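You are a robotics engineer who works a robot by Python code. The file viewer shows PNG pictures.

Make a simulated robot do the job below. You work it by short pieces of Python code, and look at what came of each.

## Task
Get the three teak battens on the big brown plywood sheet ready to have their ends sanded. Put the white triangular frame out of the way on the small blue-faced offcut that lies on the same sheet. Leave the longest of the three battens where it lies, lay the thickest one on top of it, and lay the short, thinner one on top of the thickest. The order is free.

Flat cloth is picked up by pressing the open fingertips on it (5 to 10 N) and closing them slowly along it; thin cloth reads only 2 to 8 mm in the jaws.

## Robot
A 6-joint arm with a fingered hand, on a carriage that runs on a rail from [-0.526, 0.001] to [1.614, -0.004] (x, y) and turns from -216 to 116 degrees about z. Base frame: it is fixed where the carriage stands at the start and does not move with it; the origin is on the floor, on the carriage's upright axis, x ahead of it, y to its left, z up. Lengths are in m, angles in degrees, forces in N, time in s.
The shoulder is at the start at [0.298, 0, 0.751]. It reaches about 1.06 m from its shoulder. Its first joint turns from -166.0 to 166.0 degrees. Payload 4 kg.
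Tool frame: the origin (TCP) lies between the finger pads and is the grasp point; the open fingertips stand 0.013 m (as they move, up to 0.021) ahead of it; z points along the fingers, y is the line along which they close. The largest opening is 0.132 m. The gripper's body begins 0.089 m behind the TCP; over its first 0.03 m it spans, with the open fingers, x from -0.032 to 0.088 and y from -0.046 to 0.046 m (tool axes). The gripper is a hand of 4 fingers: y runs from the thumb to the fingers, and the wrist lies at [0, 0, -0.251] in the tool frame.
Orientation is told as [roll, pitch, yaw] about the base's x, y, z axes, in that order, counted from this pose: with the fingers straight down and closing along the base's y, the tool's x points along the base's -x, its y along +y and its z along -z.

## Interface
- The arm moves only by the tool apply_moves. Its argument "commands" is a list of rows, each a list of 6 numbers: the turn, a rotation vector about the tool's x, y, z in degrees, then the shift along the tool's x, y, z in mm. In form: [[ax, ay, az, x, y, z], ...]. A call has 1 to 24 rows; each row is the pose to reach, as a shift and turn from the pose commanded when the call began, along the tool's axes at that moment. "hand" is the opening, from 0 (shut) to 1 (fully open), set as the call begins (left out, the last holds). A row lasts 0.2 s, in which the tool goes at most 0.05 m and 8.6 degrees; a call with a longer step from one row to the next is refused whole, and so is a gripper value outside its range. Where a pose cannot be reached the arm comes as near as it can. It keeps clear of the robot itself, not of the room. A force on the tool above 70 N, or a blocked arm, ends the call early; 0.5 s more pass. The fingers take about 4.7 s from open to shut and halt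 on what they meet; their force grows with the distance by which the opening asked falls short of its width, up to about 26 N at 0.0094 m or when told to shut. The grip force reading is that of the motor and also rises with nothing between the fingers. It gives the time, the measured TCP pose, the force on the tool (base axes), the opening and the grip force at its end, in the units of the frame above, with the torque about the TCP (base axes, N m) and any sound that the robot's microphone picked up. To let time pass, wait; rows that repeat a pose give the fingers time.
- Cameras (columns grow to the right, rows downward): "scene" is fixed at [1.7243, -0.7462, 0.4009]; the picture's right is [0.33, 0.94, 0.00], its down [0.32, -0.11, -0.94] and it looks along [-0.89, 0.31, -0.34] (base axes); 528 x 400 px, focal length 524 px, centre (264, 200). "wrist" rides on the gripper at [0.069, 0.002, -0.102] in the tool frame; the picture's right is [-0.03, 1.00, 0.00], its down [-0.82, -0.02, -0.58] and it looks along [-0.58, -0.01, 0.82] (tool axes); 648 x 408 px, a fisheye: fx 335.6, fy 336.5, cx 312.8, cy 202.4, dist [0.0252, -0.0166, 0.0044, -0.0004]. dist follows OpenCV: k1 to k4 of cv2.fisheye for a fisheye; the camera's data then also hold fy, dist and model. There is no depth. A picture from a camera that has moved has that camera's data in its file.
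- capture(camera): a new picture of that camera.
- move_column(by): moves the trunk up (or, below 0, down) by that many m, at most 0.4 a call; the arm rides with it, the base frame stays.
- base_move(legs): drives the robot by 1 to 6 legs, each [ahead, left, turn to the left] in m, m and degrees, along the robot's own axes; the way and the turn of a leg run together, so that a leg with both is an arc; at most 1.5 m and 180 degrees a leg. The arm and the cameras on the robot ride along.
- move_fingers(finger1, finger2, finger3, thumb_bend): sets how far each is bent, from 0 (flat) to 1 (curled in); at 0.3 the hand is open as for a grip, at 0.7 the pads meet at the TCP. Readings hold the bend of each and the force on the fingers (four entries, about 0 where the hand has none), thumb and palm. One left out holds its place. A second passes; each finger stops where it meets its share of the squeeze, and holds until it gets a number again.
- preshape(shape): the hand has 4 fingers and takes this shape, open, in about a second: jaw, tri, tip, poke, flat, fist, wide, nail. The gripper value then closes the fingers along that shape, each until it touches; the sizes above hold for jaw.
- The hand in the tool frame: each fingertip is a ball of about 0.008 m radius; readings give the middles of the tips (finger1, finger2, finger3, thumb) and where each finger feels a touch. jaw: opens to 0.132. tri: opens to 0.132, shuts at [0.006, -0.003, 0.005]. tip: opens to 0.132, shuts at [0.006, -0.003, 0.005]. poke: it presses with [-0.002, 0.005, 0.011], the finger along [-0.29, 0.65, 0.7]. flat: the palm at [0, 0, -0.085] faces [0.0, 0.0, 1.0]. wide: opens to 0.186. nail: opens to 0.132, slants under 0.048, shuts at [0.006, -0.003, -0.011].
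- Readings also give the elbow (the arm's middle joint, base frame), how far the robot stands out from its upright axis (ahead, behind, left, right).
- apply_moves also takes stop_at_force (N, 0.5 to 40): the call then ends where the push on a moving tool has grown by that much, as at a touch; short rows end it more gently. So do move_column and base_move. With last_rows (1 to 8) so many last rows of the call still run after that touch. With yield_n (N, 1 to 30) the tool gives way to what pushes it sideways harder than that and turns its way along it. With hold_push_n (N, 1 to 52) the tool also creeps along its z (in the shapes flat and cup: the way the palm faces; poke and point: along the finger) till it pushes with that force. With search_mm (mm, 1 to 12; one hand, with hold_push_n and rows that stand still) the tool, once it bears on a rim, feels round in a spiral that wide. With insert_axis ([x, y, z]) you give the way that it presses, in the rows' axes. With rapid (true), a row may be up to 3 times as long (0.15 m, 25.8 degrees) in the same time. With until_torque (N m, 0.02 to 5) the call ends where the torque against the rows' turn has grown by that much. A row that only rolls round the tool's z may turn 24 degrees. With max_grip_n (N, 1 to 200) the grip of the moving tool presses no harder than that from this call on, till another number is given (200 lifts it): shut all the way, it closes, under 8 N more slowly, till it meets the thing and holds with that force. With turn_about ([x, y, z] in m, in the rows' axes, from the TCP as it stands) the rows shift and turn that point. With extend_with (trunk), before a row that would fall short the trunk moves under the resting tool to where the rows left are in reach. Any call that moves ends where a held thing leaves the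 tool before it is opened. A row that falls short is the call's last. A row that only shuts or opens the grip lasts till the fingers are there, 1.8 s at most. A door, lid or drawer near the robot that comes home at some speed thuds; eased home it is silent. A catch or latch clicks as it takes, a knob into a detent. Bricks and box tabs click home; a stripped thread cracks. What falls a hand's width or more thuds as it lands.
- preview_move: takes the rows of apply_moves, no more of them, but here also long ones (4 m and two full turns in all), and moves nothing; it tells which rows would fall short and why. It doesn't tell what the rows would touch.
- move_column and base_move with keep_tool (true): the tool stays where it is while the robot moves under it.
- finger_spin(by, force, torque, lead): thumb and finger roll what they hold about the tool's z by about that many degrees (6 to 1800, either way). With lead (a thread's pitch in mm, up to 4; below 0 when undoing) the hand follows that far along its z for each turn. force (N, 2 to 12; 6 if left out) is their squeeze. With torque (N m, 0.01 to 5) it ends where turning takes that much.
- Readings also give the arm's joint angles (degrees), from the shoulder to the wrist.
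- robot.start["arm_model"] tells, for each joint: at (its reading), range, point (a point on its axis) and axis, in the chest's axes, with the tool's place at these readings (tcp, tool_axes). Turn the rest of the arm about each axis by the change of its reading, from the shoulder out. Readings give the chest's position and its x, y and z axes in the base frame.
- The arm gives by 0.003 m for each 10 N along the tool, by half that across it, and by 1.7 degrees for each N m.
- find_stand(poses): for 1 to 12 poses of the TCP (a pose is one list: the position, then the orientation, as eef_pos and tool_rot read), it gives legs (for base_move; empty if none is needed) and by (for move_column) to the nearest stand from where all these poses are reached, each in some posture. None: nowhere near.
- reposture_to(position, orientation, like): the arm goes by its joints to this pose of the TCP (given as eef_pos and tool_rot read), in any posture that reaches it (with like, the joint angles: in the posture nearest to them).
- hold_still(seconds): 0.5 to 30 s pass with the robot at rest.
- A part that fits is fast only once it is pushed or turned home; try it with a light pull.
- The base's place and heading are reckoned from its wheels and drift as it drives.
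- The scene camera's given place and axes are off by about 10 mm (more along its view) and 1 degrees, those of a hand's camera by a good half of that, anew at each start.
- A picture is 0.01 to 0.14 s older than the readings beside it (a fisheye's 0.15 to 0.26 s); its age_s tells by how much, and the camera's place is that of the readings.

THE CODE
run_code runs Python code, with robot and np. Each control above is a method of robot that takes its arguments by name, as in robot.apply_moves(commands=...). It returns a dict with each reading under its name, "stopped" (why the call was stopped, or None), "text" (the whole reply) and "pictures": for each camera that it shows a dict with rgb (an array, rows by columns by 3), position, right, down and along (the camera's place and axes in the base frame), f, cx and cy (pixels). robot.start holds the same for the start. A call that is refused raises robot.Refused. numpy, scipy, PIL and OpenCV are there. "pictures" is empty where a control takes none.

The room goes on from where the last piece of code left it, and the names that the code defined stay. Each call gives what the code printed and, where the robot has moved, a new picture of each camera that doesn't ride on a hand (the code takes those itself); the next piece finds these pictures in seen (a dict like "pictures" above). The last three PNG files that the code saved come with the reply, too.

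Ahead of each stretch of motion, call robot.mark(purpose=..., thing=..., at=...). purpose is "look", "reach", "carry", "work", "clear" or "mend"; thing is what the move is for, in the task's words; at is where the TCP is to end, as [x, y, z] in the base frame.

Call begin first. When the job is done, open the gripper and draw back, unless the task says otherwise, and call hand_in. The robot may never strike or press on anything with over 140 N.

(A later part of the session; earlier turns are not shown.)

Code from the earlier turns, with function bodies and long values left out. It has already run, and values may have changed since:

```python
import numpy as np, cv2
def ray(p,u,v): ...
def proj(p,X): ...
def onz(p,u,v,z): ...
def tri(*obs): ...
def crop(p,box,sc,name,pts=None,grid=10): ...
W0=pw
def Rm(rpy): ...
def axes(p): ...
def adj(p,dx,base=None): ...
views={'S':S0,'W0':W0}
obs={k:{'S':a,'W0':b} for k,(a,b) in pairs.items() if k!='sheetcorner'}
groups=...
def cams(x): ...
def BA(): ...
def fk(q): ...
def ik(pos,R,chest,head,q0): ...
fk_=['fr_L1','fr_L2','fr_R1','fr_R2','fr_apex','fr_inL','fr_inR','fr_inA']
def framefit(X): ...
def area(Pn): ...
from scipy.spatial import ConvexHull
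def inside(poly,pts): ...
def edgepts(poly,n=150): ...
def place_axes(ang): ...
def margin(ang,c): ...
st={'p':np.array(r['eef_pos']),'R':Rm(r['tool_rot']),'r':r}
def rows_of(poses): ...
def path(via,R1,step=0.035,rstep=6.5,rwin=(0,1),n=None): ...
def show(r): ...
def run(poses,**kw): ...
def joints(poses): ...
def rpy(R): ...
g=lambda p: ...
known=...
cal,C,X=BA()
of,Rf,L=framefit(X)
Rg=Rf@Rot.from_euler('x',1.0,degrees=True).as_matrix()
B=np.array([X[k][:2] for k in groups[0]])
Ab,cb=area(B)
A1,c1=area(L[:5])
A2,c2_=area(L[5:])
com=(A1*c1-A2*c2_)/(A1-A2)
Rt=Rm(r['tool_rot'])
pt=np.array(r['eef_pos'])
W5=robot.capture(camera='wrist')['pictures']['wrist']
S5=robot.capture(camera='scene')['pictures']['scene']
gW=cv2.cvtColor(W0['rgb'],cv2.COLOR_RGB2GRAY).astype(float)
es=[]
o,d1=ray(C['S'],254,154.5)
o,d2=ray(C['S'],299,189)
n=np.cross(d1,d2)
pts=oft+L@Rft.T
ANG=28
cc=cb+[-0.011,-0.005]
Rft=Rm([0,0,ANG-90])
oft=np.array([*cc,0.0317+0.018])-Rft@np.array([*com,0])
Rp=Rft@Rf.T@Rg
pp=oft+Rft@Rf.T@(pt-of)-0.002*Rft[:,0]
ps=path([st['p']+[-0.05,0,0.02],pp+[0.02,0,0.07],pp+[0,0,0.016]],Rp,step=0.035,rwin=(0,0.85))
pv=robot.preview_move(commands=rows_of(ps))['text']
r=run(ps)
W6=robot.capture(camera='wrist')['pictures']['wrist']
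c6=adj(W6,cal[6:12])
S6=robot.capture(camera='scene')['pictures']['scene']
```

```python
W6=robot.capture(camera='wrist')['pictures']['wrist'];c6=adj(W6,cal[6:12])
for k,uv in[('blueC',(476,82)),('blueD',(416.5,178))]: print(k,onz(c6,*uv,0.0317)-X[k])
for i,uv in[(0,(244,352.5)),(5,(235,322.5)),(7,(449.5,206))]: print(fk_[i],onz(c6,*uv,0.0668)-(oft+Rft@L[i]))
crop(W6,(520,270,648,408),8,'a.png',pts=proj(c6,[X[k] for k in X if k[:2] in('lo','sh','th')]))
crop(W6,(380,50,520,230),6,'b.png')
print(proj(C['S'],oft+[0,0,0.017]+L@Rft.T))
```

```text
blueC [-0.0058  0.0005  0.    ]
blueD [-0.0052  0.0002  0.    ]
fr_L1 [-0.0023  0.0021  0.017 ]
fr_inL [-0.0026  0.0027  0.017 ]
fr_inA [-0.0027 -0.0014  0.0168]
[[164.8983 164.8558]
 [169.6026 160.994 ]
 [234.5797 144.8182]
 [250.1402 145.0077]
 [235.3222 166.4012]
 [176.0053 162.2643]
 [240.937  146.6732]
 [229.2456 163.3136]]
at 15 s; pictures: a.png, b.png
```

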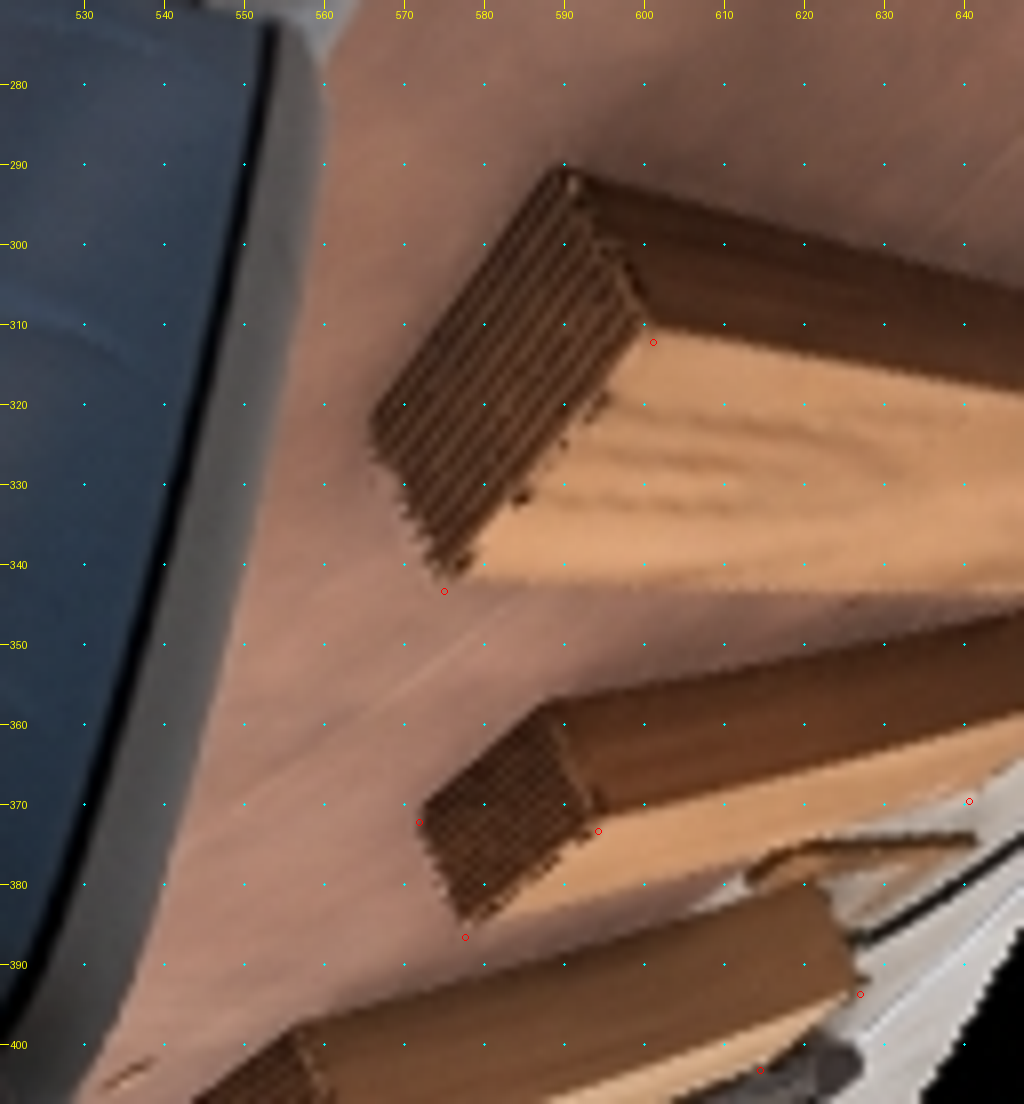

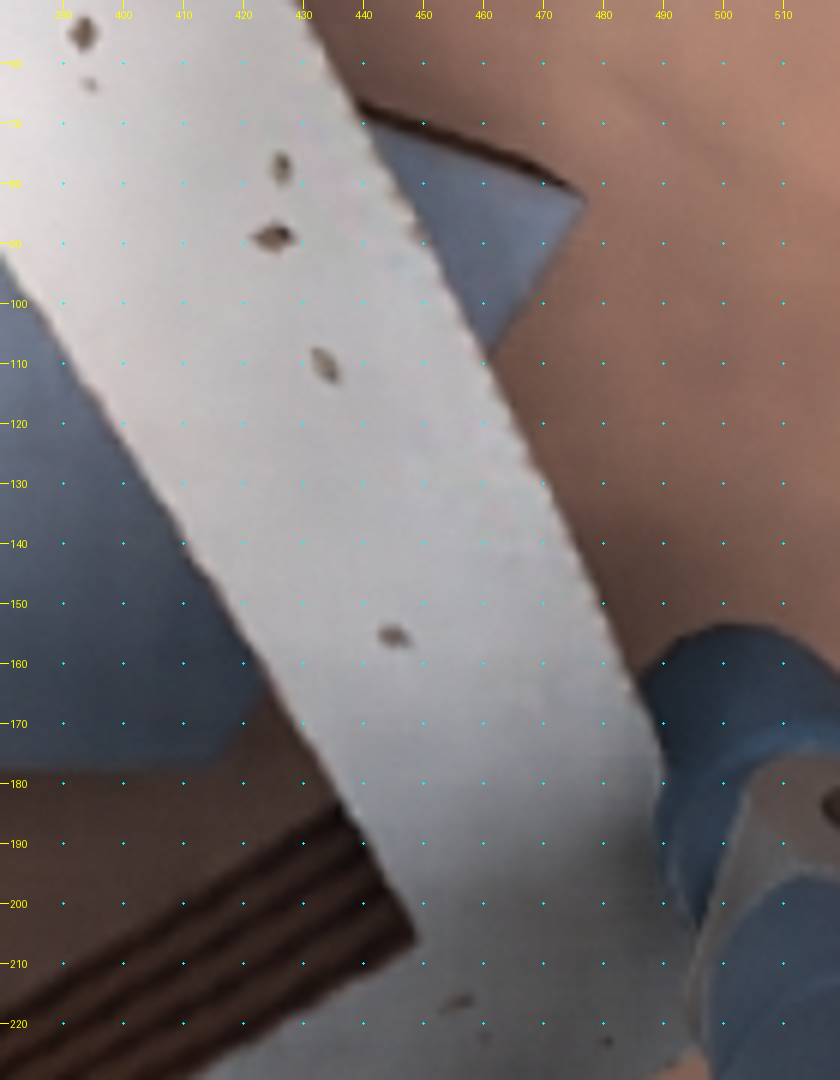

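```python
p0=st['p'].copy()
ps=[(p0+[dx,0,-dz],st['R']) for dx,dz in[(-.001,.004),(-.002,.008),(-.002,.011),(-.002,.0135),(-.002,.0155),(-.002,.0175),(-.002,.0195),(-.002,.0215)]]
r=run(ps,stop_at_force=3)
W7=robot.capture(camera='wrist')['pictures']['wrist']
crop(W7,(0,0,648,408),2,'a.png',grid=0)
S7=robot.capture(camera='scene')['pictures']['scene'];crop(S7,(150,110,300,210),8,'b.png',grid=0)
```

```text
time_s: 16.5
eef_pos: [0.5345, -0.4487, 0.0501]
tool_rot: [-0.8, 0.3, -62.0]
ft_force: [-0.3, 0.3, -0.9]
ft_torque: [-0.06, -0.06, 0.02]
gripper_width: 0.128
grasp_force: 17.6
shape: wide
bend: [0.28, 0.35, 0.3, 0.31]
finger forces: [22.0, 15.7, 16.8, 0.0, 18.0, 0.0]
fingertips: [[0.0181, 0.0747, 0.0033], [-0.0176, 0.0654, 0.0074], [-0.0181, -0.0741, 0.0047], [0.0185, -0.0752, 0.0043]]
touch: [[0.015, 0.0711, -0.0036], [-0.0137, 0.0631, 0.0045], [-0.0183, -0.0691, -0.0011], [0.0179, -0.0688, -0.0014]]
joint angles: [102.9, 94.5, 0.0, 93.8, 3.4, -9.0, -163.9]
elbow: [0.5267, -0.4577, 0.679]
joints allow a turn about the tool's z of: [330.0, -10.0]
trunk travel left (down, up): [-0.067, 0.561]
robot x, y, heading: [0.5604, -0.003, -29.7]
stands out: [1.186, 1.203, 0.751, 0.761]
chest position: [0.8138, -0.1496, 0.7516]
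chest axes: [[0.8681, -0.4964, 0.0], [0.4964, 0.8681, 0.0], [0.0, 0.0, 1.0]]
stopped in row 7: the force on the tool changed by as much as was asked; the commanded pose now lies on the row's line, as far along as the tool got
cmd-meas [0. 0. 0.] [0. 0. 0.]
at 16 s; pictures: scene, a.png, b.png
```

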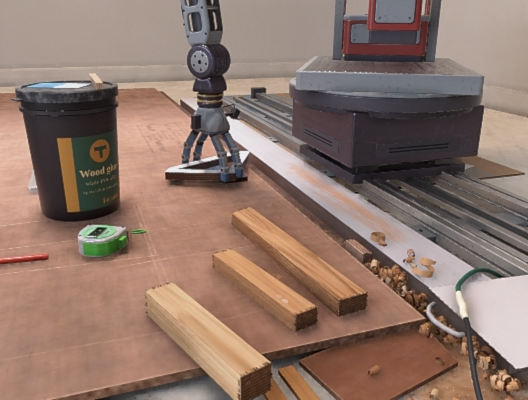

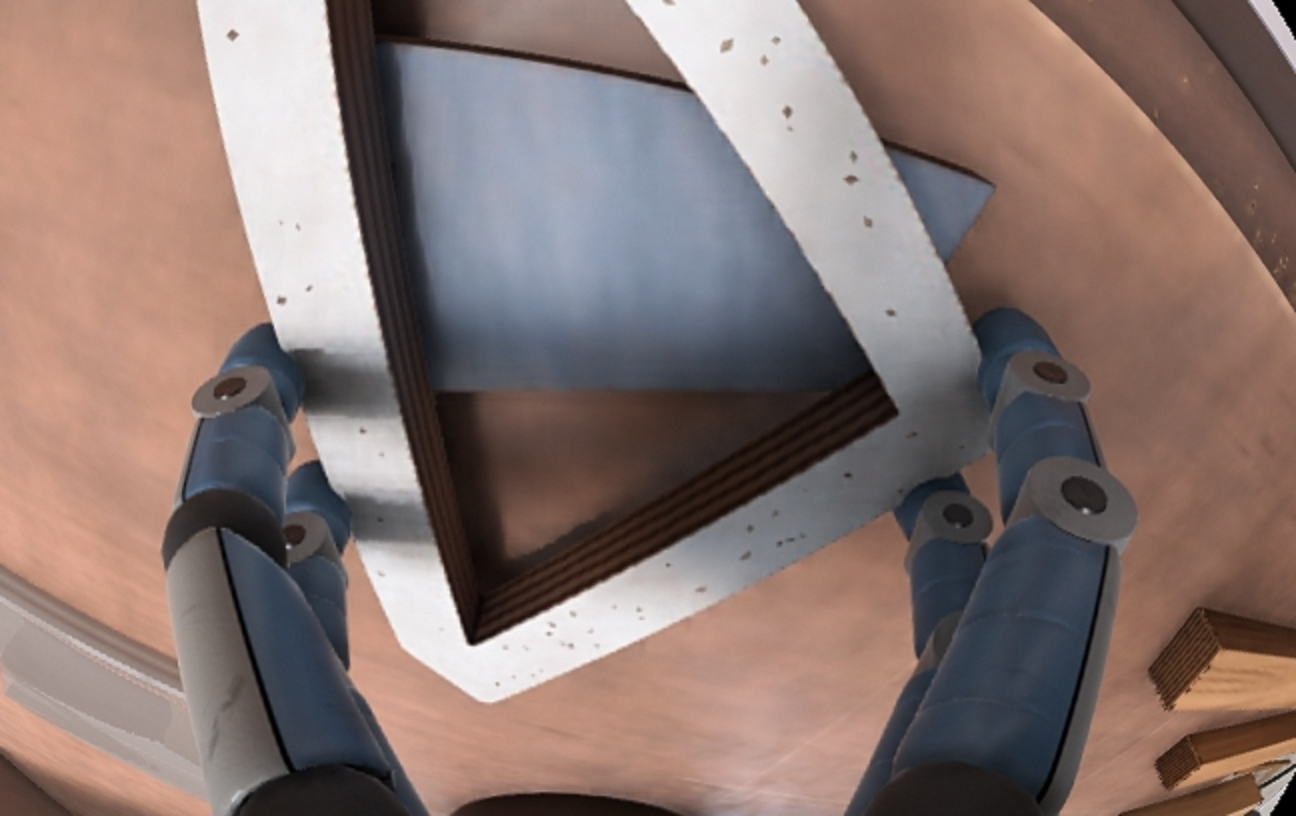

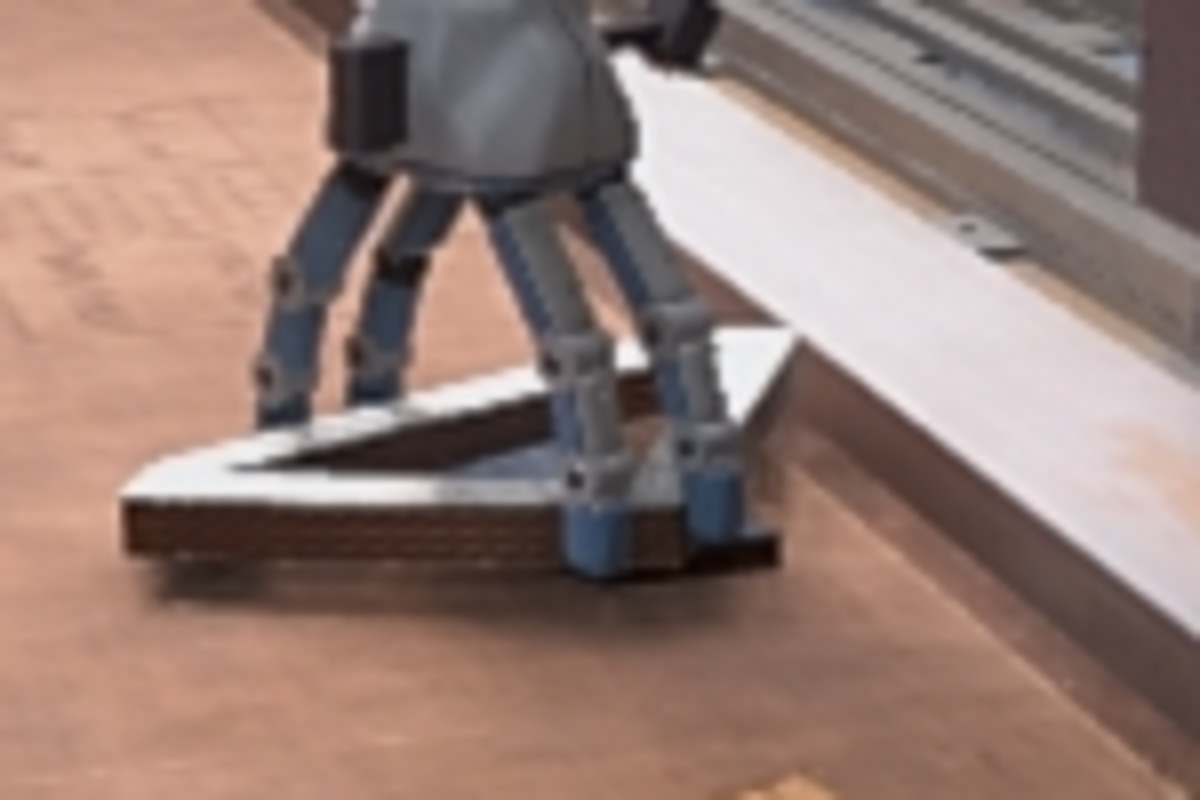

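```python
robot.mark(purpose='clear',thing='white triangular frame',at=(st['p']+[0,0,0.05]).tolist())
p0=st['p']+[0,0,-0.001]
r=run([(p0,st['R'])]*4,hand=0.86)
W8=robot.capture(camera='wrist')['pictures']['wrist']
crop(W8,(0,0,648,408),2,'a.png',grid=0)
S8=robot.capture(camera='scene')['pictures']['scene'];crop(S8,(150,110,300,210),8,'b.png',grid=0)
def batten(n,X):
    fl,fr,nl,nr=[X[n+'_'+k] for k in('fl','fr','nl','nr')]
    d=(nl+nr-fl-fr)/2;u=d/np.linalg.norm(d);v=np.array([-u[1],u[0],0])
    return (fl+fr+nl+nr)/4,np.degrees(np.arctan2(d[1],d[0])),np.linalg.norm(d),(fr-fl)@v,(nr-nl)@v
for n in('long','short','thick'): print(n,batten(n,X))
```

```text
time_s: 18.8
eef_pos: [0.5355, -0.4487, 0.0471]
tool_rot: [-0.8, 0.4, -62.1]
ft_force: [-0.6, -0.3, 0.6]
mean force: [-0.11, 0.11, -0.32]
ft_torque: [-0.02, -0.02, 0.01]
gripper_width: 0.1604
grasp_force: 0.1
shape: wide
bend: [0.17, 0.17, 0.17, 0.09]
finger forces: [0.1, 0.1, 0.1, 0.1, 0.0, 0.0]
fingertips: [[0.018, 0.0885, -0.0041], [-0.0185, 0.0875, -0.0031], [-0.0185, -0.0877, -0.0045], [0.0178, -0.0881, -0.0042]]
joint angles: [102.8, 94.6, 0.0, 93.6, 4.0, -8.9, -164.4]
elbow: [0.528, -0.459, 0.6761]
joints allow a turn about the tool's z of: [330.0, -10.0]
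trunk travel left (down, up): [-0.067, 0.561]
robot x, y, heading: [0.5604, -0.003, -29.7]
stands out: [1.186, 1.203, 0.751, 0.761]
chest position: [0.8138, -0.1496, 0.7516]
chest axes: [[0.8681, -0.4964, 0.0], [0.4964, 0.8681, 0.0], [0.0, 0.0, 1.0]]
cmd-meas [-0.001  0.     0.002] [-0.0883 -0.0469  0.1   ]
long (array([ 1.0063, -0.4423,  0.0451]), np.float64(7.181090861257662), np.float64(0.3620029037367193), np.float64(0.0461729692879422), np.float64(0.043911831845537104))
short (array([ 1.098 , -0.5206,  0.0459]), np.float64(14.549284517744823), np.float64(0.21140373857680073), np.float64(0.035435938780540716), np.float64(0.03466156980678638))
thick (array([ 1.1989, -0.6282,  0.0563]), np.float64(17.553296236605345), np.float64(0.21723719242378495), np.float64(0.03935456471213923), np.float64(0.038815621918409426))
at 19 s; pictures: scene, a.png, b.png
```

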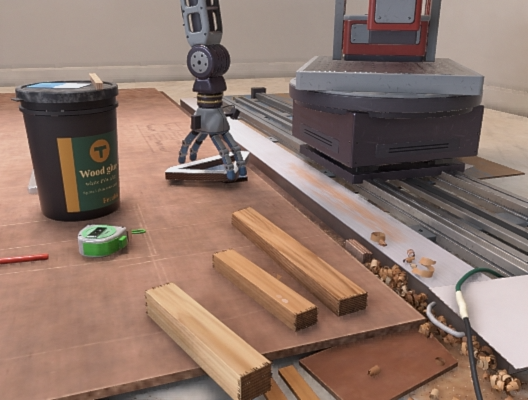

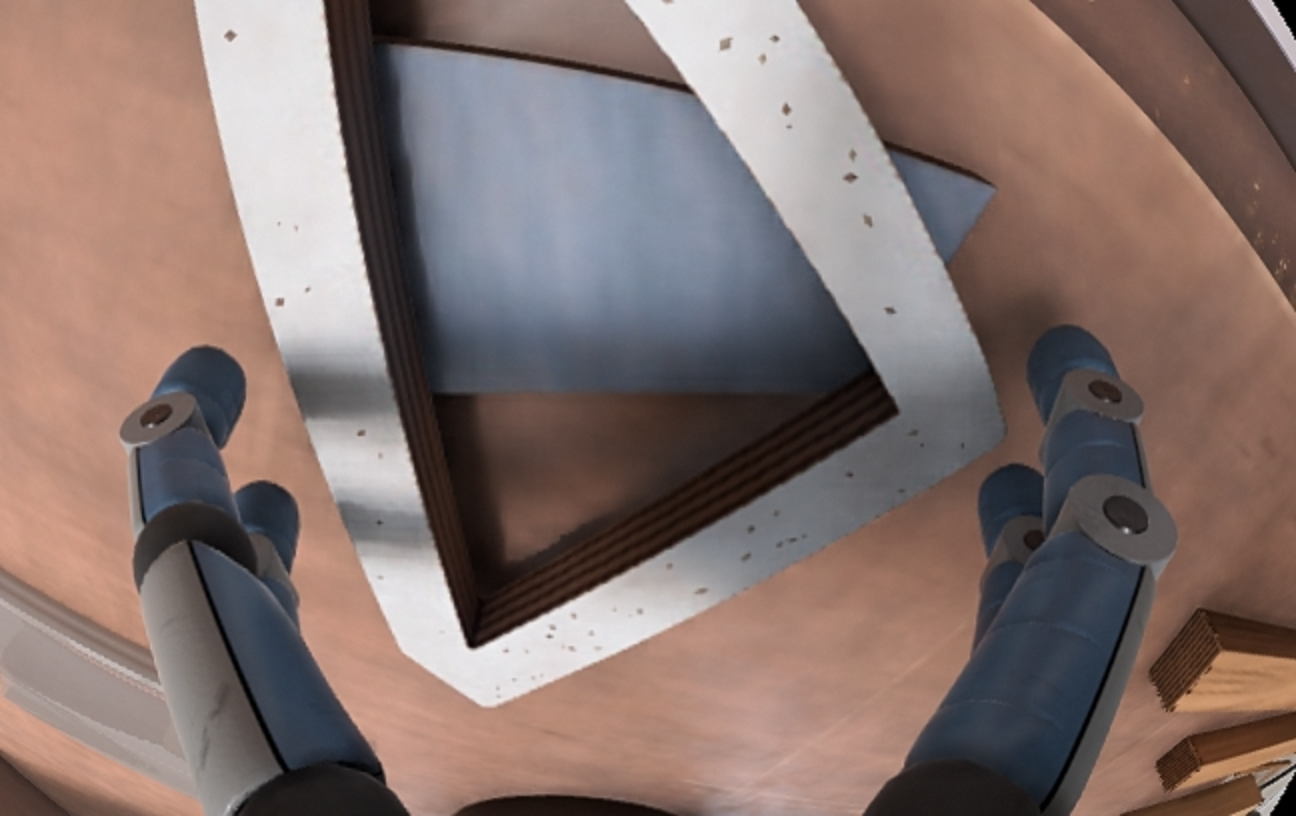

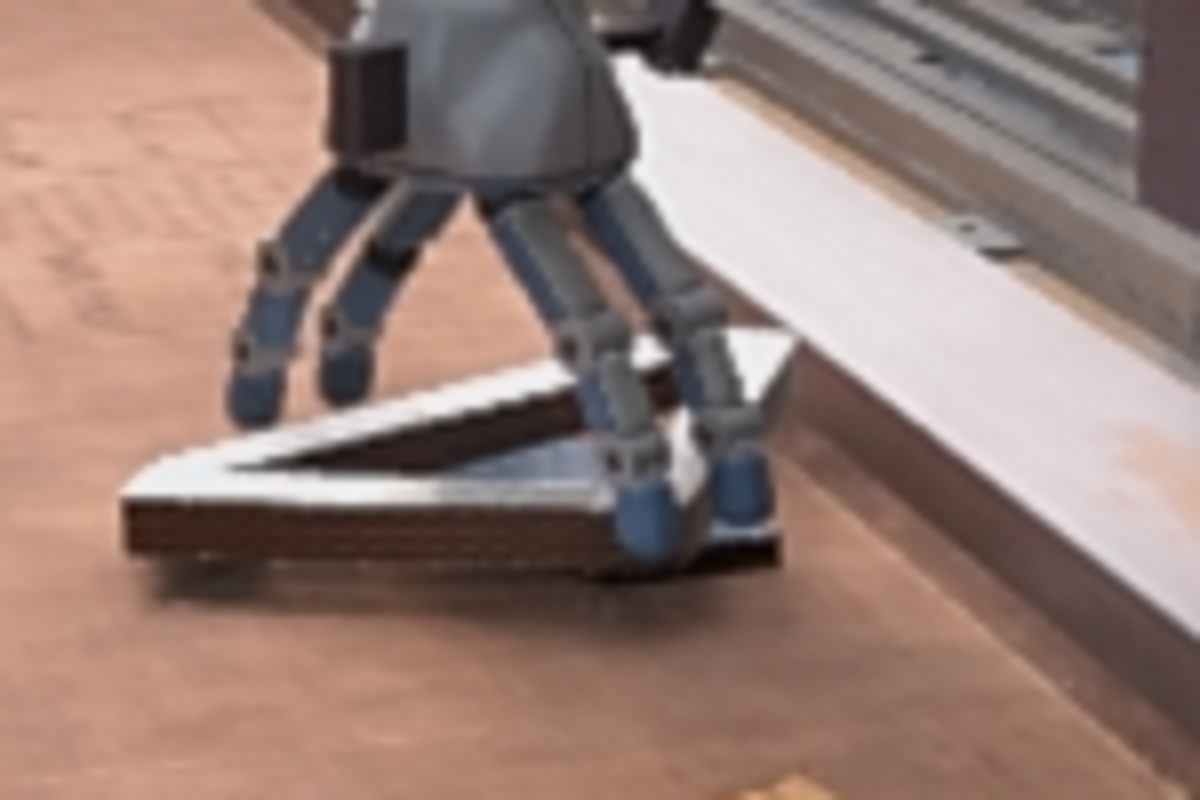

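```python
st['p']=np.array([0.5352,-0.4478,0.0472]);st['R']=Rp
r=run(path([st['p']+[0,0,0.035]],st['R'],n=3))
ct,yt,_,_,_=batten('thick',X)
pgt=np.array([ct[0],ct[1],0.049]);Rgt=Rm([0,0,yt])
robot.mark(purpose='reach',thing='thickest batten',at=pgt.tolist())
ps=path([st['p']+[0.04,0,0.07],pgt+[-0.05,0.01,0.12],pgt+[0,0,0.08]],Rgt,step=0.045,rstep=7,rwin=(0.03,0.97))
joints(ps)
pv=robot.preview_move(commands=rows_of(ps))['text'];print(pv)
assert 'every row is in reach' in pv
r=run(ps,hand=0.40)
W9=robot.capture(camera='wrist')['pictures']['wrist'];c9=adj(W9,cal[6:12])
crop(W9,(0,0,648,408),2,'a.png',pts=proj(c9,[X[k] for k in X if k[:2] in('lo','sh','th')]),grid=0)
```

```text
time_s: 19.8
eef_pos: [0.5346, -0.4487, 0.0806]
tool_rot: [-0.8, 0.4, -62.1]
ft_force: [0.3, 0.4, -0.8]
ft_torque: [0.04, 0.01, -0.03]
gripper_width: 0.1604
grasp_force: 0.1
shape: wide
bend: [0.17, 0.17, 0.17, 0.09]
finger forces: [0.1, 0.0, 0.1, 0.1, 0.0, 0.0]
fingertips: [[0.018, 0.0885, -0.0041], [-0.0185, 0.0875, -0.0031], [-0.0185, -0.0877, -0.0045], [0.0178, -0.0881, -0.0042]]
joint angles: [102.8, 90.1, 0.0, 98.8, 3.7, -9.6, -164.1]
elbow: [0.5255, -0.4617, 0.7132]
joints allow a turn about the tool's z of: [330.0, -10.0]
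trunk travel left (down, up): [-0.067, 0.561]
robot x, y, heading: [0.5604, -0.003, -29.7]
stands out: [1.186, 1.203, 0.751, 0.761]
chest position: [0.8138, -0.1496, 0.7516]
chest axes: [[0.8681, -0.4964, 0.0], [0.4964, 0.8681, 0.0], [0.0, 0.0, 1.0]]
cmd-meas [0.0006 0.0009 0.0016] [-0.4471 -0.0108  0.1007]
[ 0.5402 -0.448   0.0895] [ 103.   89.    0.  101.    2.  -11. -162.] 0.0
[ 0.5528 -0.4497  0.1019] [ 101.   88.    0.  103.    2.  -12. -161.] 0.0
[ 0.5751 -0.4541  0.1157] [  98.   86.    0.  107.    2.  -13. -161.] 0.0
[ 0.6074 -0.4616  0.1286] [  94.   84.    0.  110.    1.  -15. -161.] 0.0
[ 0.649  -0.4723  0.1396] [  87.   83.   -0.  113.    1.  -17. -159.] 0.0
[ 0.6913 -0.4837  0.1471] [  80.   82.   -0.  115.    1.  -18. -158.] 0.0
[ 0.7337 -0.4956  0.1525] [  73.   81.    0.  116.    1.  -18. -156.] 0.0
[ 0.7763 -0.5078  0.1563] [  66.   81.    0.  115.    2.  -17. -154.] 0.0
[ 0.8189 -0.5203  0.1589] [  59.   80.    0.  114.    2.  -15. -153.] 0.0
[ 0.8614 -0.5328  0.1606] [  53.   80.    0.  112.    2.  -12. -152.] 0.0
[ 0.904  -0.5455  0.1616] [  47.   79.    0.  110.    2.   -9. -152.] 0.0
[ 0.9466 -0.558   0.162 ] [  42.   79.   -0.  106.    3.   -6. -153.] 0.0
[ 0.9893 -0.5705  0.1618] [  38.   79.   -0.  102.   10.   -2. -161.] 0.0
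[ 1.0319 -0.5829  0.1606] [  33.   80.   -0.   97.   -4.    3. -148.] 0.0
[ 1.0746 -0.5951  0.1582] [  30.   81.   -0.   91.   -1.    8. -153.] 0.0
[ 1.1171 -0.6071  0.1538] [  27.   83.   -0.   84.   -0.   13. -156.] 0.0
[ 1.1509 -0.6163  0.1479] [  24.   85.   -0.   77.   -0.   17. -158.] 0.0
[ 1.1758 -0.6228  0.1409] [  23.   88.   -0.   72.   -0.   21. -159.] 0.0
[ 1.1916 -0.6267  0.1339] [  22.   89.   -0.   67.    0.   23. -159.] 0.0
[ 1.1989 -0.6282  0.129 ] [  21.   91.   -0.   65.    0.   24. -159.] 0.0
every row is in reach
fingertips at the last pose, as now bent (base frame): [[1.155, -0.55, 0.134], [1.19, -0.539, 0.133], [1.243, -0.707, 0.133], [1.208, -0.718, 0.133]]
time_s: 24.2
eef_pos: [1.2003, -0.6302, 0.1289]
tool_rot: [0.0, 0.0, 17.5]
ft_force: [-0.8, -1.1, -0.6]
ft_torque: [-0.03, -0.01, -0.02]
gripper_width: 0.0747
grasp_force: 0.1
shape: wide
bend: [0.48, 0.48, 0.48, 0.47]
finger forces: [0.0, 0.0, 0.0, 0.0, 0.0, 0.1]
fingertips: [[0.018, 0.0445, 0.0052], [-0.0183, 0.0453, 0.0044], [-0.0186, -0.0449, 0.0054], [0.0181, -0.0451, 0.0043]]
joint angles: [21.3, 90.7, 0.0, 64.6, 0.0, 24.7, -158.5]
elbow: [1.0803, -0.4788, 0.7059]
joints allow a turn about the tool's z of: [330.0, -10.0]
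trunk travel left (down, up): [-0.067, 0.561]
robot x, y, heading: [0.5604, -0.003, -29.7]
stands out: [1.186, 1.203, 0.751, 0.761]
chest position: [0.8138, -0.1496, 0.7516]
chest axes: [[0.8681, -0.4964, 0.0], [0.4964, 0.8681, 0.0], [0.0, 0.0, 1.0]]
cmd-meas [-0.0014  0.002   0.0001] [-0.     -0.      0.0533]
at 24 s; pictures: scene, a.png
```

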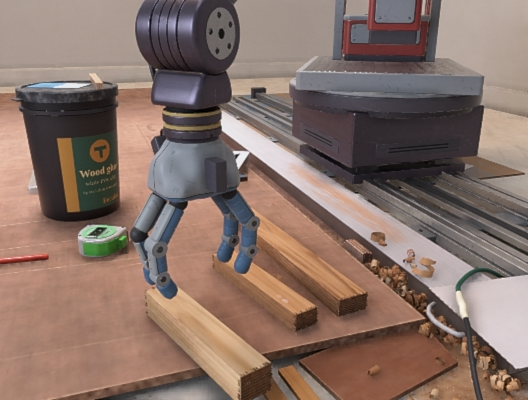

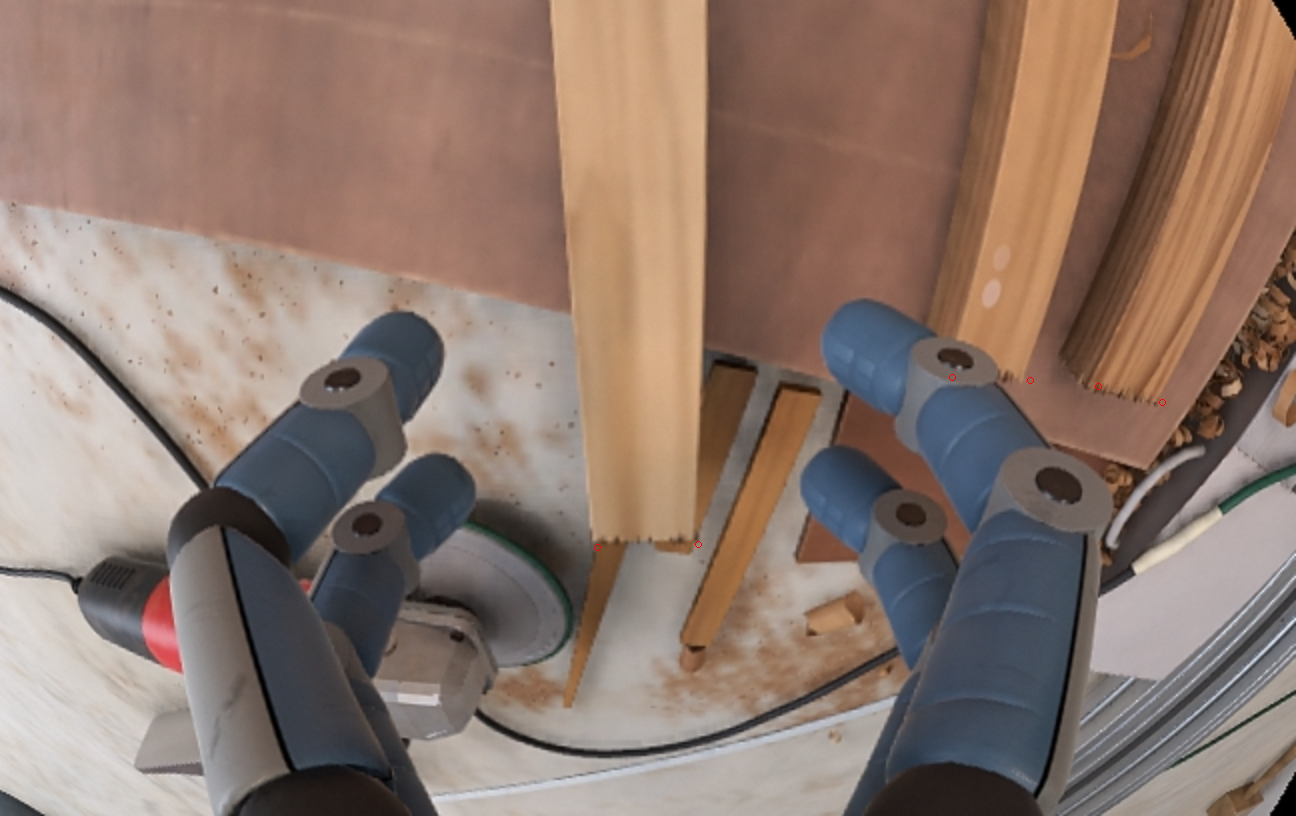

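```python
W9=robot.capture(camera='wrist')['pictures']['wrist'];c9=adj(W9,cal[6:12]);r9=r
def edge(p,v,u0,u1,sign):
    g=cv2.cvtColor(p['rgb'],cv2.COLOR_RGB2GRAY).astype(float)[v-1:v+2,u0:u1].mean(0);d=np.diff(g)*sign;i=int(np.argmax(d[1:-1]))+1
    w=np.maximum(d[i-1:i+2],0);return u0+i+.5+(w[2]-w[0])/w.sum()
Rr=Rm(r['tool_rot'])
for v in(10,60,110,160,210,255):
    a_,b_=edge(W9,v,268,305,1),edge(W9,v,340,362,-1)
    A_,B_=[Rr.T@(onz(c9,u,v,0.0563)-r['eef_pos']) for u in(a_,b_)];print(v,round(a_,1),round(b_,1),(A_+B_)/2,B_[1]-A_[1])
print('end',Rr.T@(onz(c9,322,270,0.0563)-r['eef_pos']))
print(Rr.T@(W9['position']-r['eef_pos']))
tips9=np.array(r['eef_pos'])+np.array(r['fingertips'])@Rr.T
S9=seen['scene']
crop(S9,(125,220,275,320),8,'a.png',pts=proj(C['S'],tips9))
crop(W9,(160,135,480,290),4,'b.png',pts=proj(c9,tips9))
crop(W9,(470,150,610,240),8,'c.png')
```

```text
10 274.9 352.6 [ 0.0749 -0.0005  0.0726] 0.03879716222947714
60 278.3 352.6 [ 0.0484 -0.0003  0.0726] 0.038780023940247876
110 281.7 352.4 [ 0.0202 -0.      0.0726] 0.039129089199200134
160 285.3 350.7 [-0.0113 -0.0001  0.0726] 0.03908680776859784
210 289.7 349.3 [-0.0482  0.0002  0.0726] 0.0392117447352891
255 294.1 347.2 [-0.089   0.0004  0.0726] 0.038852215805608284
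end [-0.1048  0.0012  0.0726]
[ 0.0695  0.0011 -0.1004]
at 24 s; pictures: a.png, b.png, c.png
```

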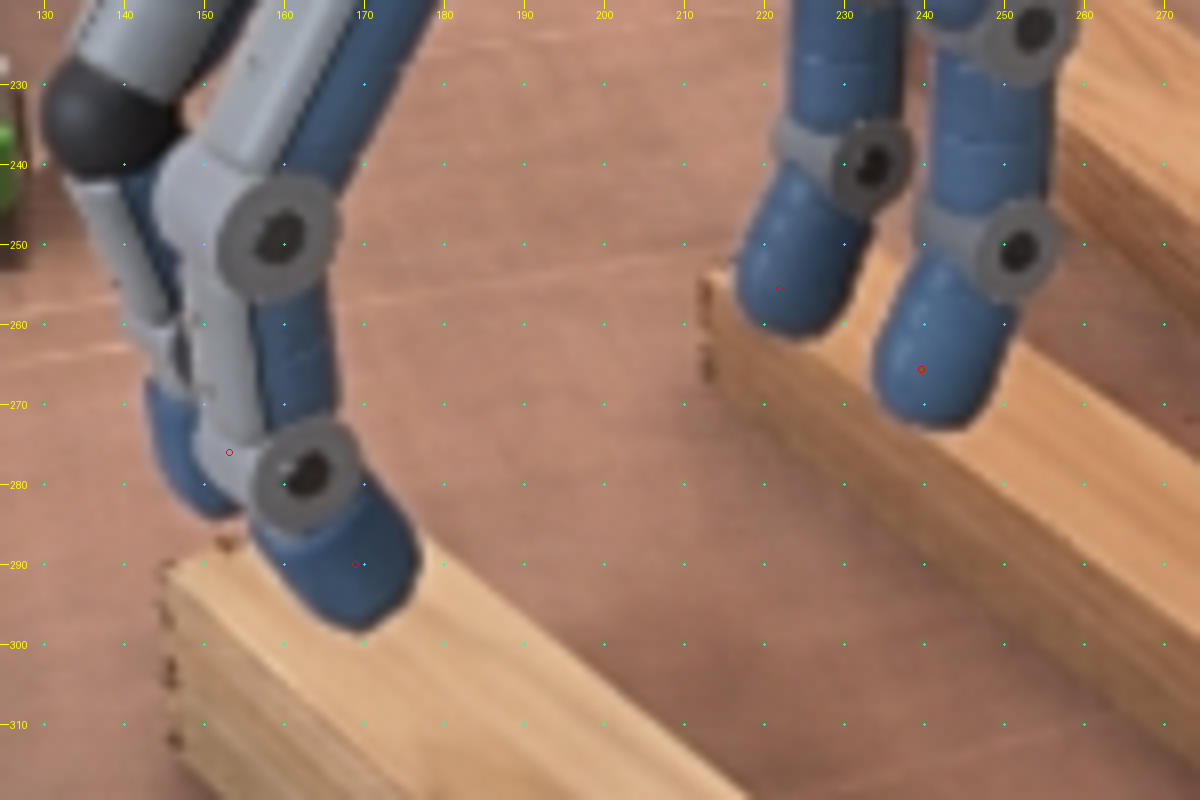

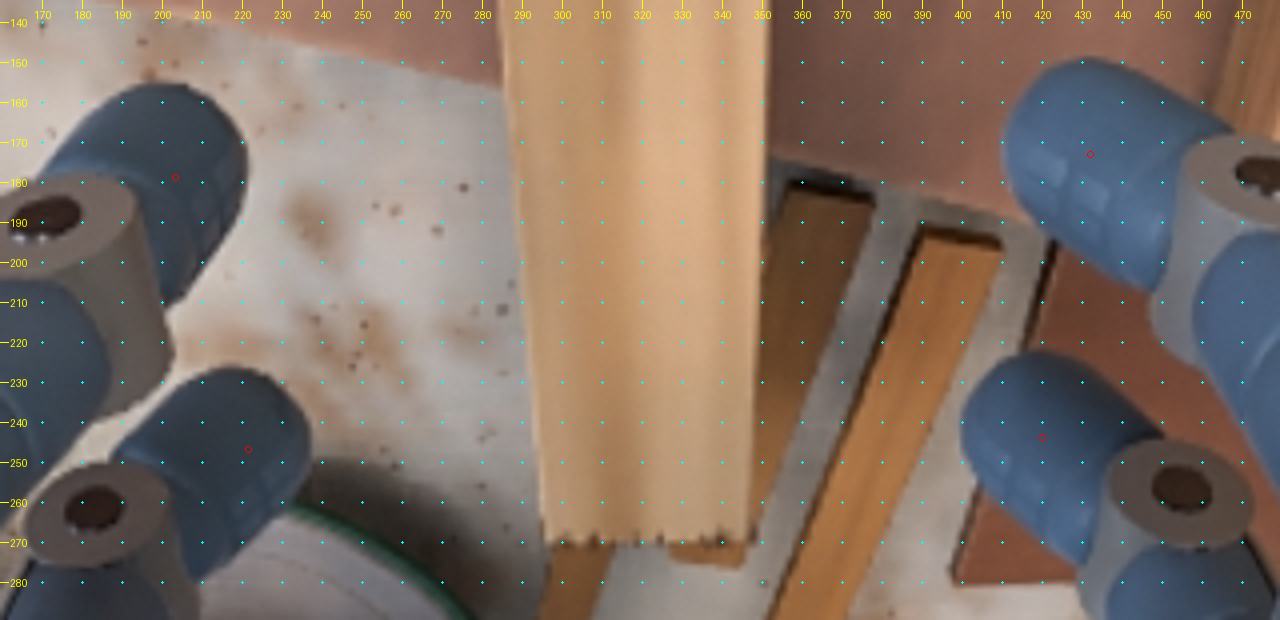

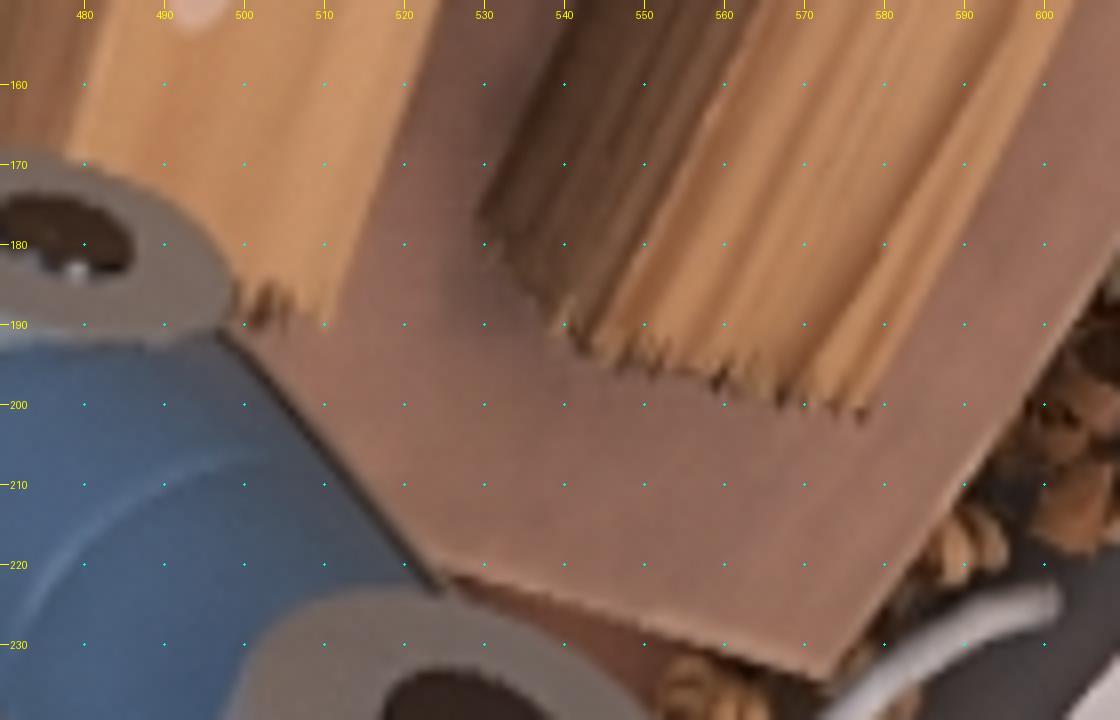

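```python
views['W9']=W9;views['W6']=W6
for k,uv in {'thick_nl':(295.6,270),'thick_nr':(346.5,269.5),'long_nl':(543.5,193),'long_nr':(577.7,200.7),'short_nr':(510.5,189.5)}.items(): obs[k]['W9']=uv
for k,uv in {'blueC':(477.3,82),'blueD':(415.5,178),'long_fl':(575.3,342),'long_fr':(601,310),'short_fl':(578,385.3),'short_fr':(594.5,371.7),'short_flb':(571.7,371)}.items(): obs[k]['W6']=uv
known+=[('S9',tips9[0],(223.6,254.8),1),('S9',tips9[1],(241.2,265.6),1),('S9',tips9[2],(169.2,290),1)]
cal,C,X=BA()
for n in('long','short','thick'): print(n,batten(n,X))
pgt=st['p']+0.003*st['R'][:,0];pgt[2]=0.044
robot.mark(purpose='reach',thing='thickest batten',at=pgt.tolist())
r=run(path([pgt],st['R'],step=0.024),hand=0.34)
assert not r['stopped']
r=run([(st['p'],st['R'])],hand=0.0)
W10=robot.capture(camera='wrist')['pictures']['wrist']
crop(W10,(0,0,648,408),2,'a.png',grid=0)
```

```text
cost 40.854554255727095 scene [0.0051 0.0034 0.0028] [0.4548 0.2501 0.0165] wrist [-0.0009 -0.0071 -0.0122] [ 0.3293 -0.3323  0.0502] base [0.0023 0.0013] -0.1859494145060486
blueA [ 0.4632 -0.4845  0.0308] [1.4 1.1 1.1] {'S': [-0.1, -0.0], 'W0': [0.0, 0.0]}
blueB [ 0.4526 -0.4024  0.0308] [1.4 1.  1.1] {'S': [-0.0, 0.2], 'W0': [0.0, -0.0]}
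blueC [ 0.5762 -0.3713  0.0307] [0.8 0.6 1.1] {'S': [-0.6, -0.3], 'W0': [0.4, -1.3], 'W6': [0.1, 0.1]}
blueD [ 0.5784 -0.4264  0.0308] [0.8 0.7 1.1] {'S': [-0.7, -0.4], 'W0': [-0.8, -1.6], 'W6': [0.3, -0.1]}
fr_L1 [ 0.8969 -0.6041  0.0438] [0.7 0.8 0.9] {'S': [-0.7, 0.0], 'W0': [-0.1, 0.2], 'W1': [0.6, -0.0], 'W2': [-0.1, -0.1]}
fr_L2 [ 0.8653 -0.5887  0.0381] [0.6 0.7 1. ] {'S': [-0.0, 0.2], 'W0': [-0.4, 0.8], 'W1': [0.1, -0.1], 'W2': [-0.1, -0.1]}
fr_R1 [ 0.7494 -0.4013  0.0374] [1.  0.8 1.3] {'S': [0.1, 0.2], 'W0': [-0.2, 0.5], 'W1': [-0.0, -0.3]}
fr_R2 [ 0.763  -0.3626  0.0469] [1.  0.8 1.2] {'S': [0.5, -0.1], 'W0': [-0.2, 0.1], 'W1': [-0.1, -0.1]}
fr_apex [ 0.9503 -0.4515  0.0795] [0.9 0.5 0.9] {'S': [-0.3, -0.0], 'W0': [-0.1, -0.4], 'W2': [0.2, -0.0]}
fr_inL [ 0.8812 -0.5762  0.044 ] [0.7 0.7 0.9] {'S': [0.2, 0.1], 'W0': [0.3, 0.3], 'W1': [-0.3, -0.5], 'W2': [0.0, 0.2]}
fr_inR [ 0.7728 -0.3903  0.0447] [1.  0.8 1.2] {'S': [-0.1, 0.0], 'W0': [0.3, 0.1], 'W1': [-0.1, 0.0]}
fr_inA [ 0.923 -0.459  0.072] [0.8 0.5 1. ] {'S': [0.1, 0.0], 'W0': [-0.1, 0.2], 'W1': [0.1, -0.6], 'W2': [0.0, 0.1]}
long_fl [ 0.8377 -0.4869  0.0444] [0.6 0.6 0.8] {'S': [0.6, -0.7], 'W0': [0.0, 0.4], 'W1': [0.5, -1.3], 'W2': [0.0, 0.5], 'W6': [-0.3, -0.2]}
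long_fr [ 0.8162 -0.4426  0.0445] [0.5 0.5 0.7] {'S': [0.4, 0.3], 'W0': [0.1, 0.5], 'W1': [-0.1, -1.3], 'W2': [-0.1, 0.2], 'W6': [0.2, 0.1]}
long_nl [ 1.1909 -0.444   0.0445] [0.7 0.9 0.8] {'S': [-0.1, 0.6], 'W0': [-0.9, -0.2], 'W9': [0.4, 0.1]}
long_nr [ 1.1857 -0.3991  0.0445] [0.7 0.8 0.8] {'S': [0.5, -0.0], 'W0': [0.3, -0.5], 'W2': [-1.1, 0.5], 'W9': [0.2, 0.1]}
short_fl [ 1.0019 -0.5653  0.045 ] [0.8 0.6 0.7] {'S': [0.2, -0.0], 'W0': [-0.8, -0.2], 'W1': [0.3, 0.0], 'W2': [0.0, -0.1], 'W6': [-0.1, 0.5]}
short_fr [ 0.9922 -0.531   0.0451] [0.9 0.6 0.8] {'S': [-0.1, 0.3], 'W0': [-0.2, 0.1], 'W1': [0.5, 0.1], 'W2': [-0.1, -0.2], 'W6': [-0.0, 0.6]}
short_nl [ 1.2058 -0.5123  0.0451] [1.6 1.  0.8] {'S': [-0.2, 0.0], 'W0': [0.5, 0.3]}
short_nr [ 1.1975 -0.4791  0.0452] [0.6 0.7 0.8] {'S': [-0.2, 0.4], 'W0': [0.1, -0.1], 'W9': [0.2, 0.1]}
thick_fl [ 1.1024 -0.6816  0.0556] [1.3 0.8 0.8] {'S': [0.2, 0.3], 'W0': [-0.3, 0.3], 'W1': [0.1, 0.4], 'W2': [-0.5, -0.6]}
thick_fr [ 1.0903 -0.644   0.0556] [1.2 0.8 0.8] {'S': [0.1, 0.2], 'W0': [-0.0, 0.5], 'W1': [-0.2, 0.3], 'W2': [-0.3, -0.7]}
thick_nl [ 1.3082 -0.6163  0.0552] [0.9 0.6 0.8] {'S': [-0.7, -0.2], 'W1': [0.3, -1.0], 'W9': [0.1, 0.5]}
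thick_nr [ 1.2968 -0.5787  0.0552] [0.8 0.5 0.8] {'S': [-0.1, -0.3], 'W1': [0.2, -0.3], 'W9': [-0.1, 0.2]}
thick_flb [ 1.1036 -0.6825  0.0206] [1.1 0.8 0.8] {'S': [-0.2, 0.2], 'W0': [0.4, 0.1], 'W1': [0.5, -0.0], 'W2': [-0.3, 0.0]}
short_flb [ 1.0012 -0.5648  0.0204] [0.9 0.7 0.8] {'S': [0.4, -0.0], 'W0': [0.1, -0.3], 'W1': [-0.6, 0.3], 'W2': [-0.1, -0.1], 'W6': [0.3, 0.4]}
long (array([ 1.0076, -0.4431,  0.0445]), np.float64(6.813518322665222), np.float64(0.3639414101665343), np.float64(0.046555698032685146), np.float64(0.04528055084731339))
short (array([ 1.0994, -0.5219,  0.0451]), np.float64(14.373137677889147), np.float64(0.21126157933388673), np.float64(0.035640974782466306), np.float64(0.034265569603978904))
thick (array([ 1.1994, -0.6301,  0.0554]), np.float64(17.574516257098605), np.float64(0.21626545796643215), np.float64(0.039420212587788606), np.float64(0.03922164067987952))
time_s: 25.6
eef_pos: [1.1955, -0.6282, 0.0442]
tool_rot: [0.0, 0.0, 17.4]
ft_force: [0.0, 0.3, -0.2]
ft_torque: [-0.01, 0.02, 0.04]
gripper_width: 0.0633
grasp_force: 0.0
shape: wide
bend: [0.51, 0.51, 0.51, 0.51]
finger forces: [0.0, 0.0, 0.1, 0.0, 0.1, 0.0]
fingertips: [[0.0176, 0.0391, 0.005], [-0.0181, 0.0388, 0.0051], [-0.0177, -0.0398, 0.0047], [0.0181, -0.0403, 0.0053]]
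joint angles: [21.6, 104.2, 0.0, 47.7, 0.1, 28.1, -158.9]
elbow: [1.0634, -0.461, 0.6066]
joints allow a turn about the tool's z of: [330.0, -10.0]
trunk travel left (down, up): [-0.067, 0.561]
robot x, y, heading: [0.5604, -0.003, -29.7]
stands out: [1.186, 1.203, 0.751, 0.761]
chest position: [0.8138, -0.1496, 0.7516]
chest axes: [[0.8681, -0.4964, 0.0], [0.4964, 0.8681, 0.0], [0.0, 0.0, 1.0]]
cmd-meas [ 0.0005 -0.0009 -0.0002] [-0.     -0.      0.1533]
time_s: 27.4
eef_pos: [1.1955, -0.6281, 0.0438]
tool_rot: [0.1, -0.1, 17.6]
ft_force: [-0.1, 0.2, 0.3]
mean force: [-0.09, 0.06, -0.07]
ft_torque: [-0.04, 0.02, 0.01]
gripper_width: 0.0349
grasp_force: 18.2
shape: wide
bend: [0.59, 0.59, 0.6, 0.6]
finger forces: [16.3, 16.1, 15.1, 0.1, 17.1, 0.0]
fingertips: [[0.0184, 0.026, 0.005], [-0.0179, 0.0261, 0.0054], [-0.0187, -0.024, 0.0053], [0.0183, -0.0235, 0.0055]]
touch: [[0.018, 0.0206, 0.0051], [-0.018, 0.0208, 0.0054], [-0.0183, -0.0191, 0.005], [0.018, -0.0191, 0.0043]]
joint angles: [21.6, 104.3, 0.0, 47.7, 0.0, 28.1, -158.9]
elbow: [1.0634, -0.461, 0.6066]
joints allow a turn about the tool's z of: [330.0, -10.0]
trunk travel left (down, up): [-0.067, 0.561]
robot x, y, heading: [0.5604, -0.003, -29.7]
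stands out: [1.186, 1.203, 0.751, 0.761]
chest position: [0.8138, -0.1496, 0.7515]
chest axes: [[0.8681, -0.4964, 0.0], [0.4964, 0.8681, 0.0], [0.0, 0.0, 1.0]]
cmd-meas [ 0.0005 -0.001   0.0002] [-0.1255  0.0651 -0.0468]
at 27 s; pictures: scene, a.png
```

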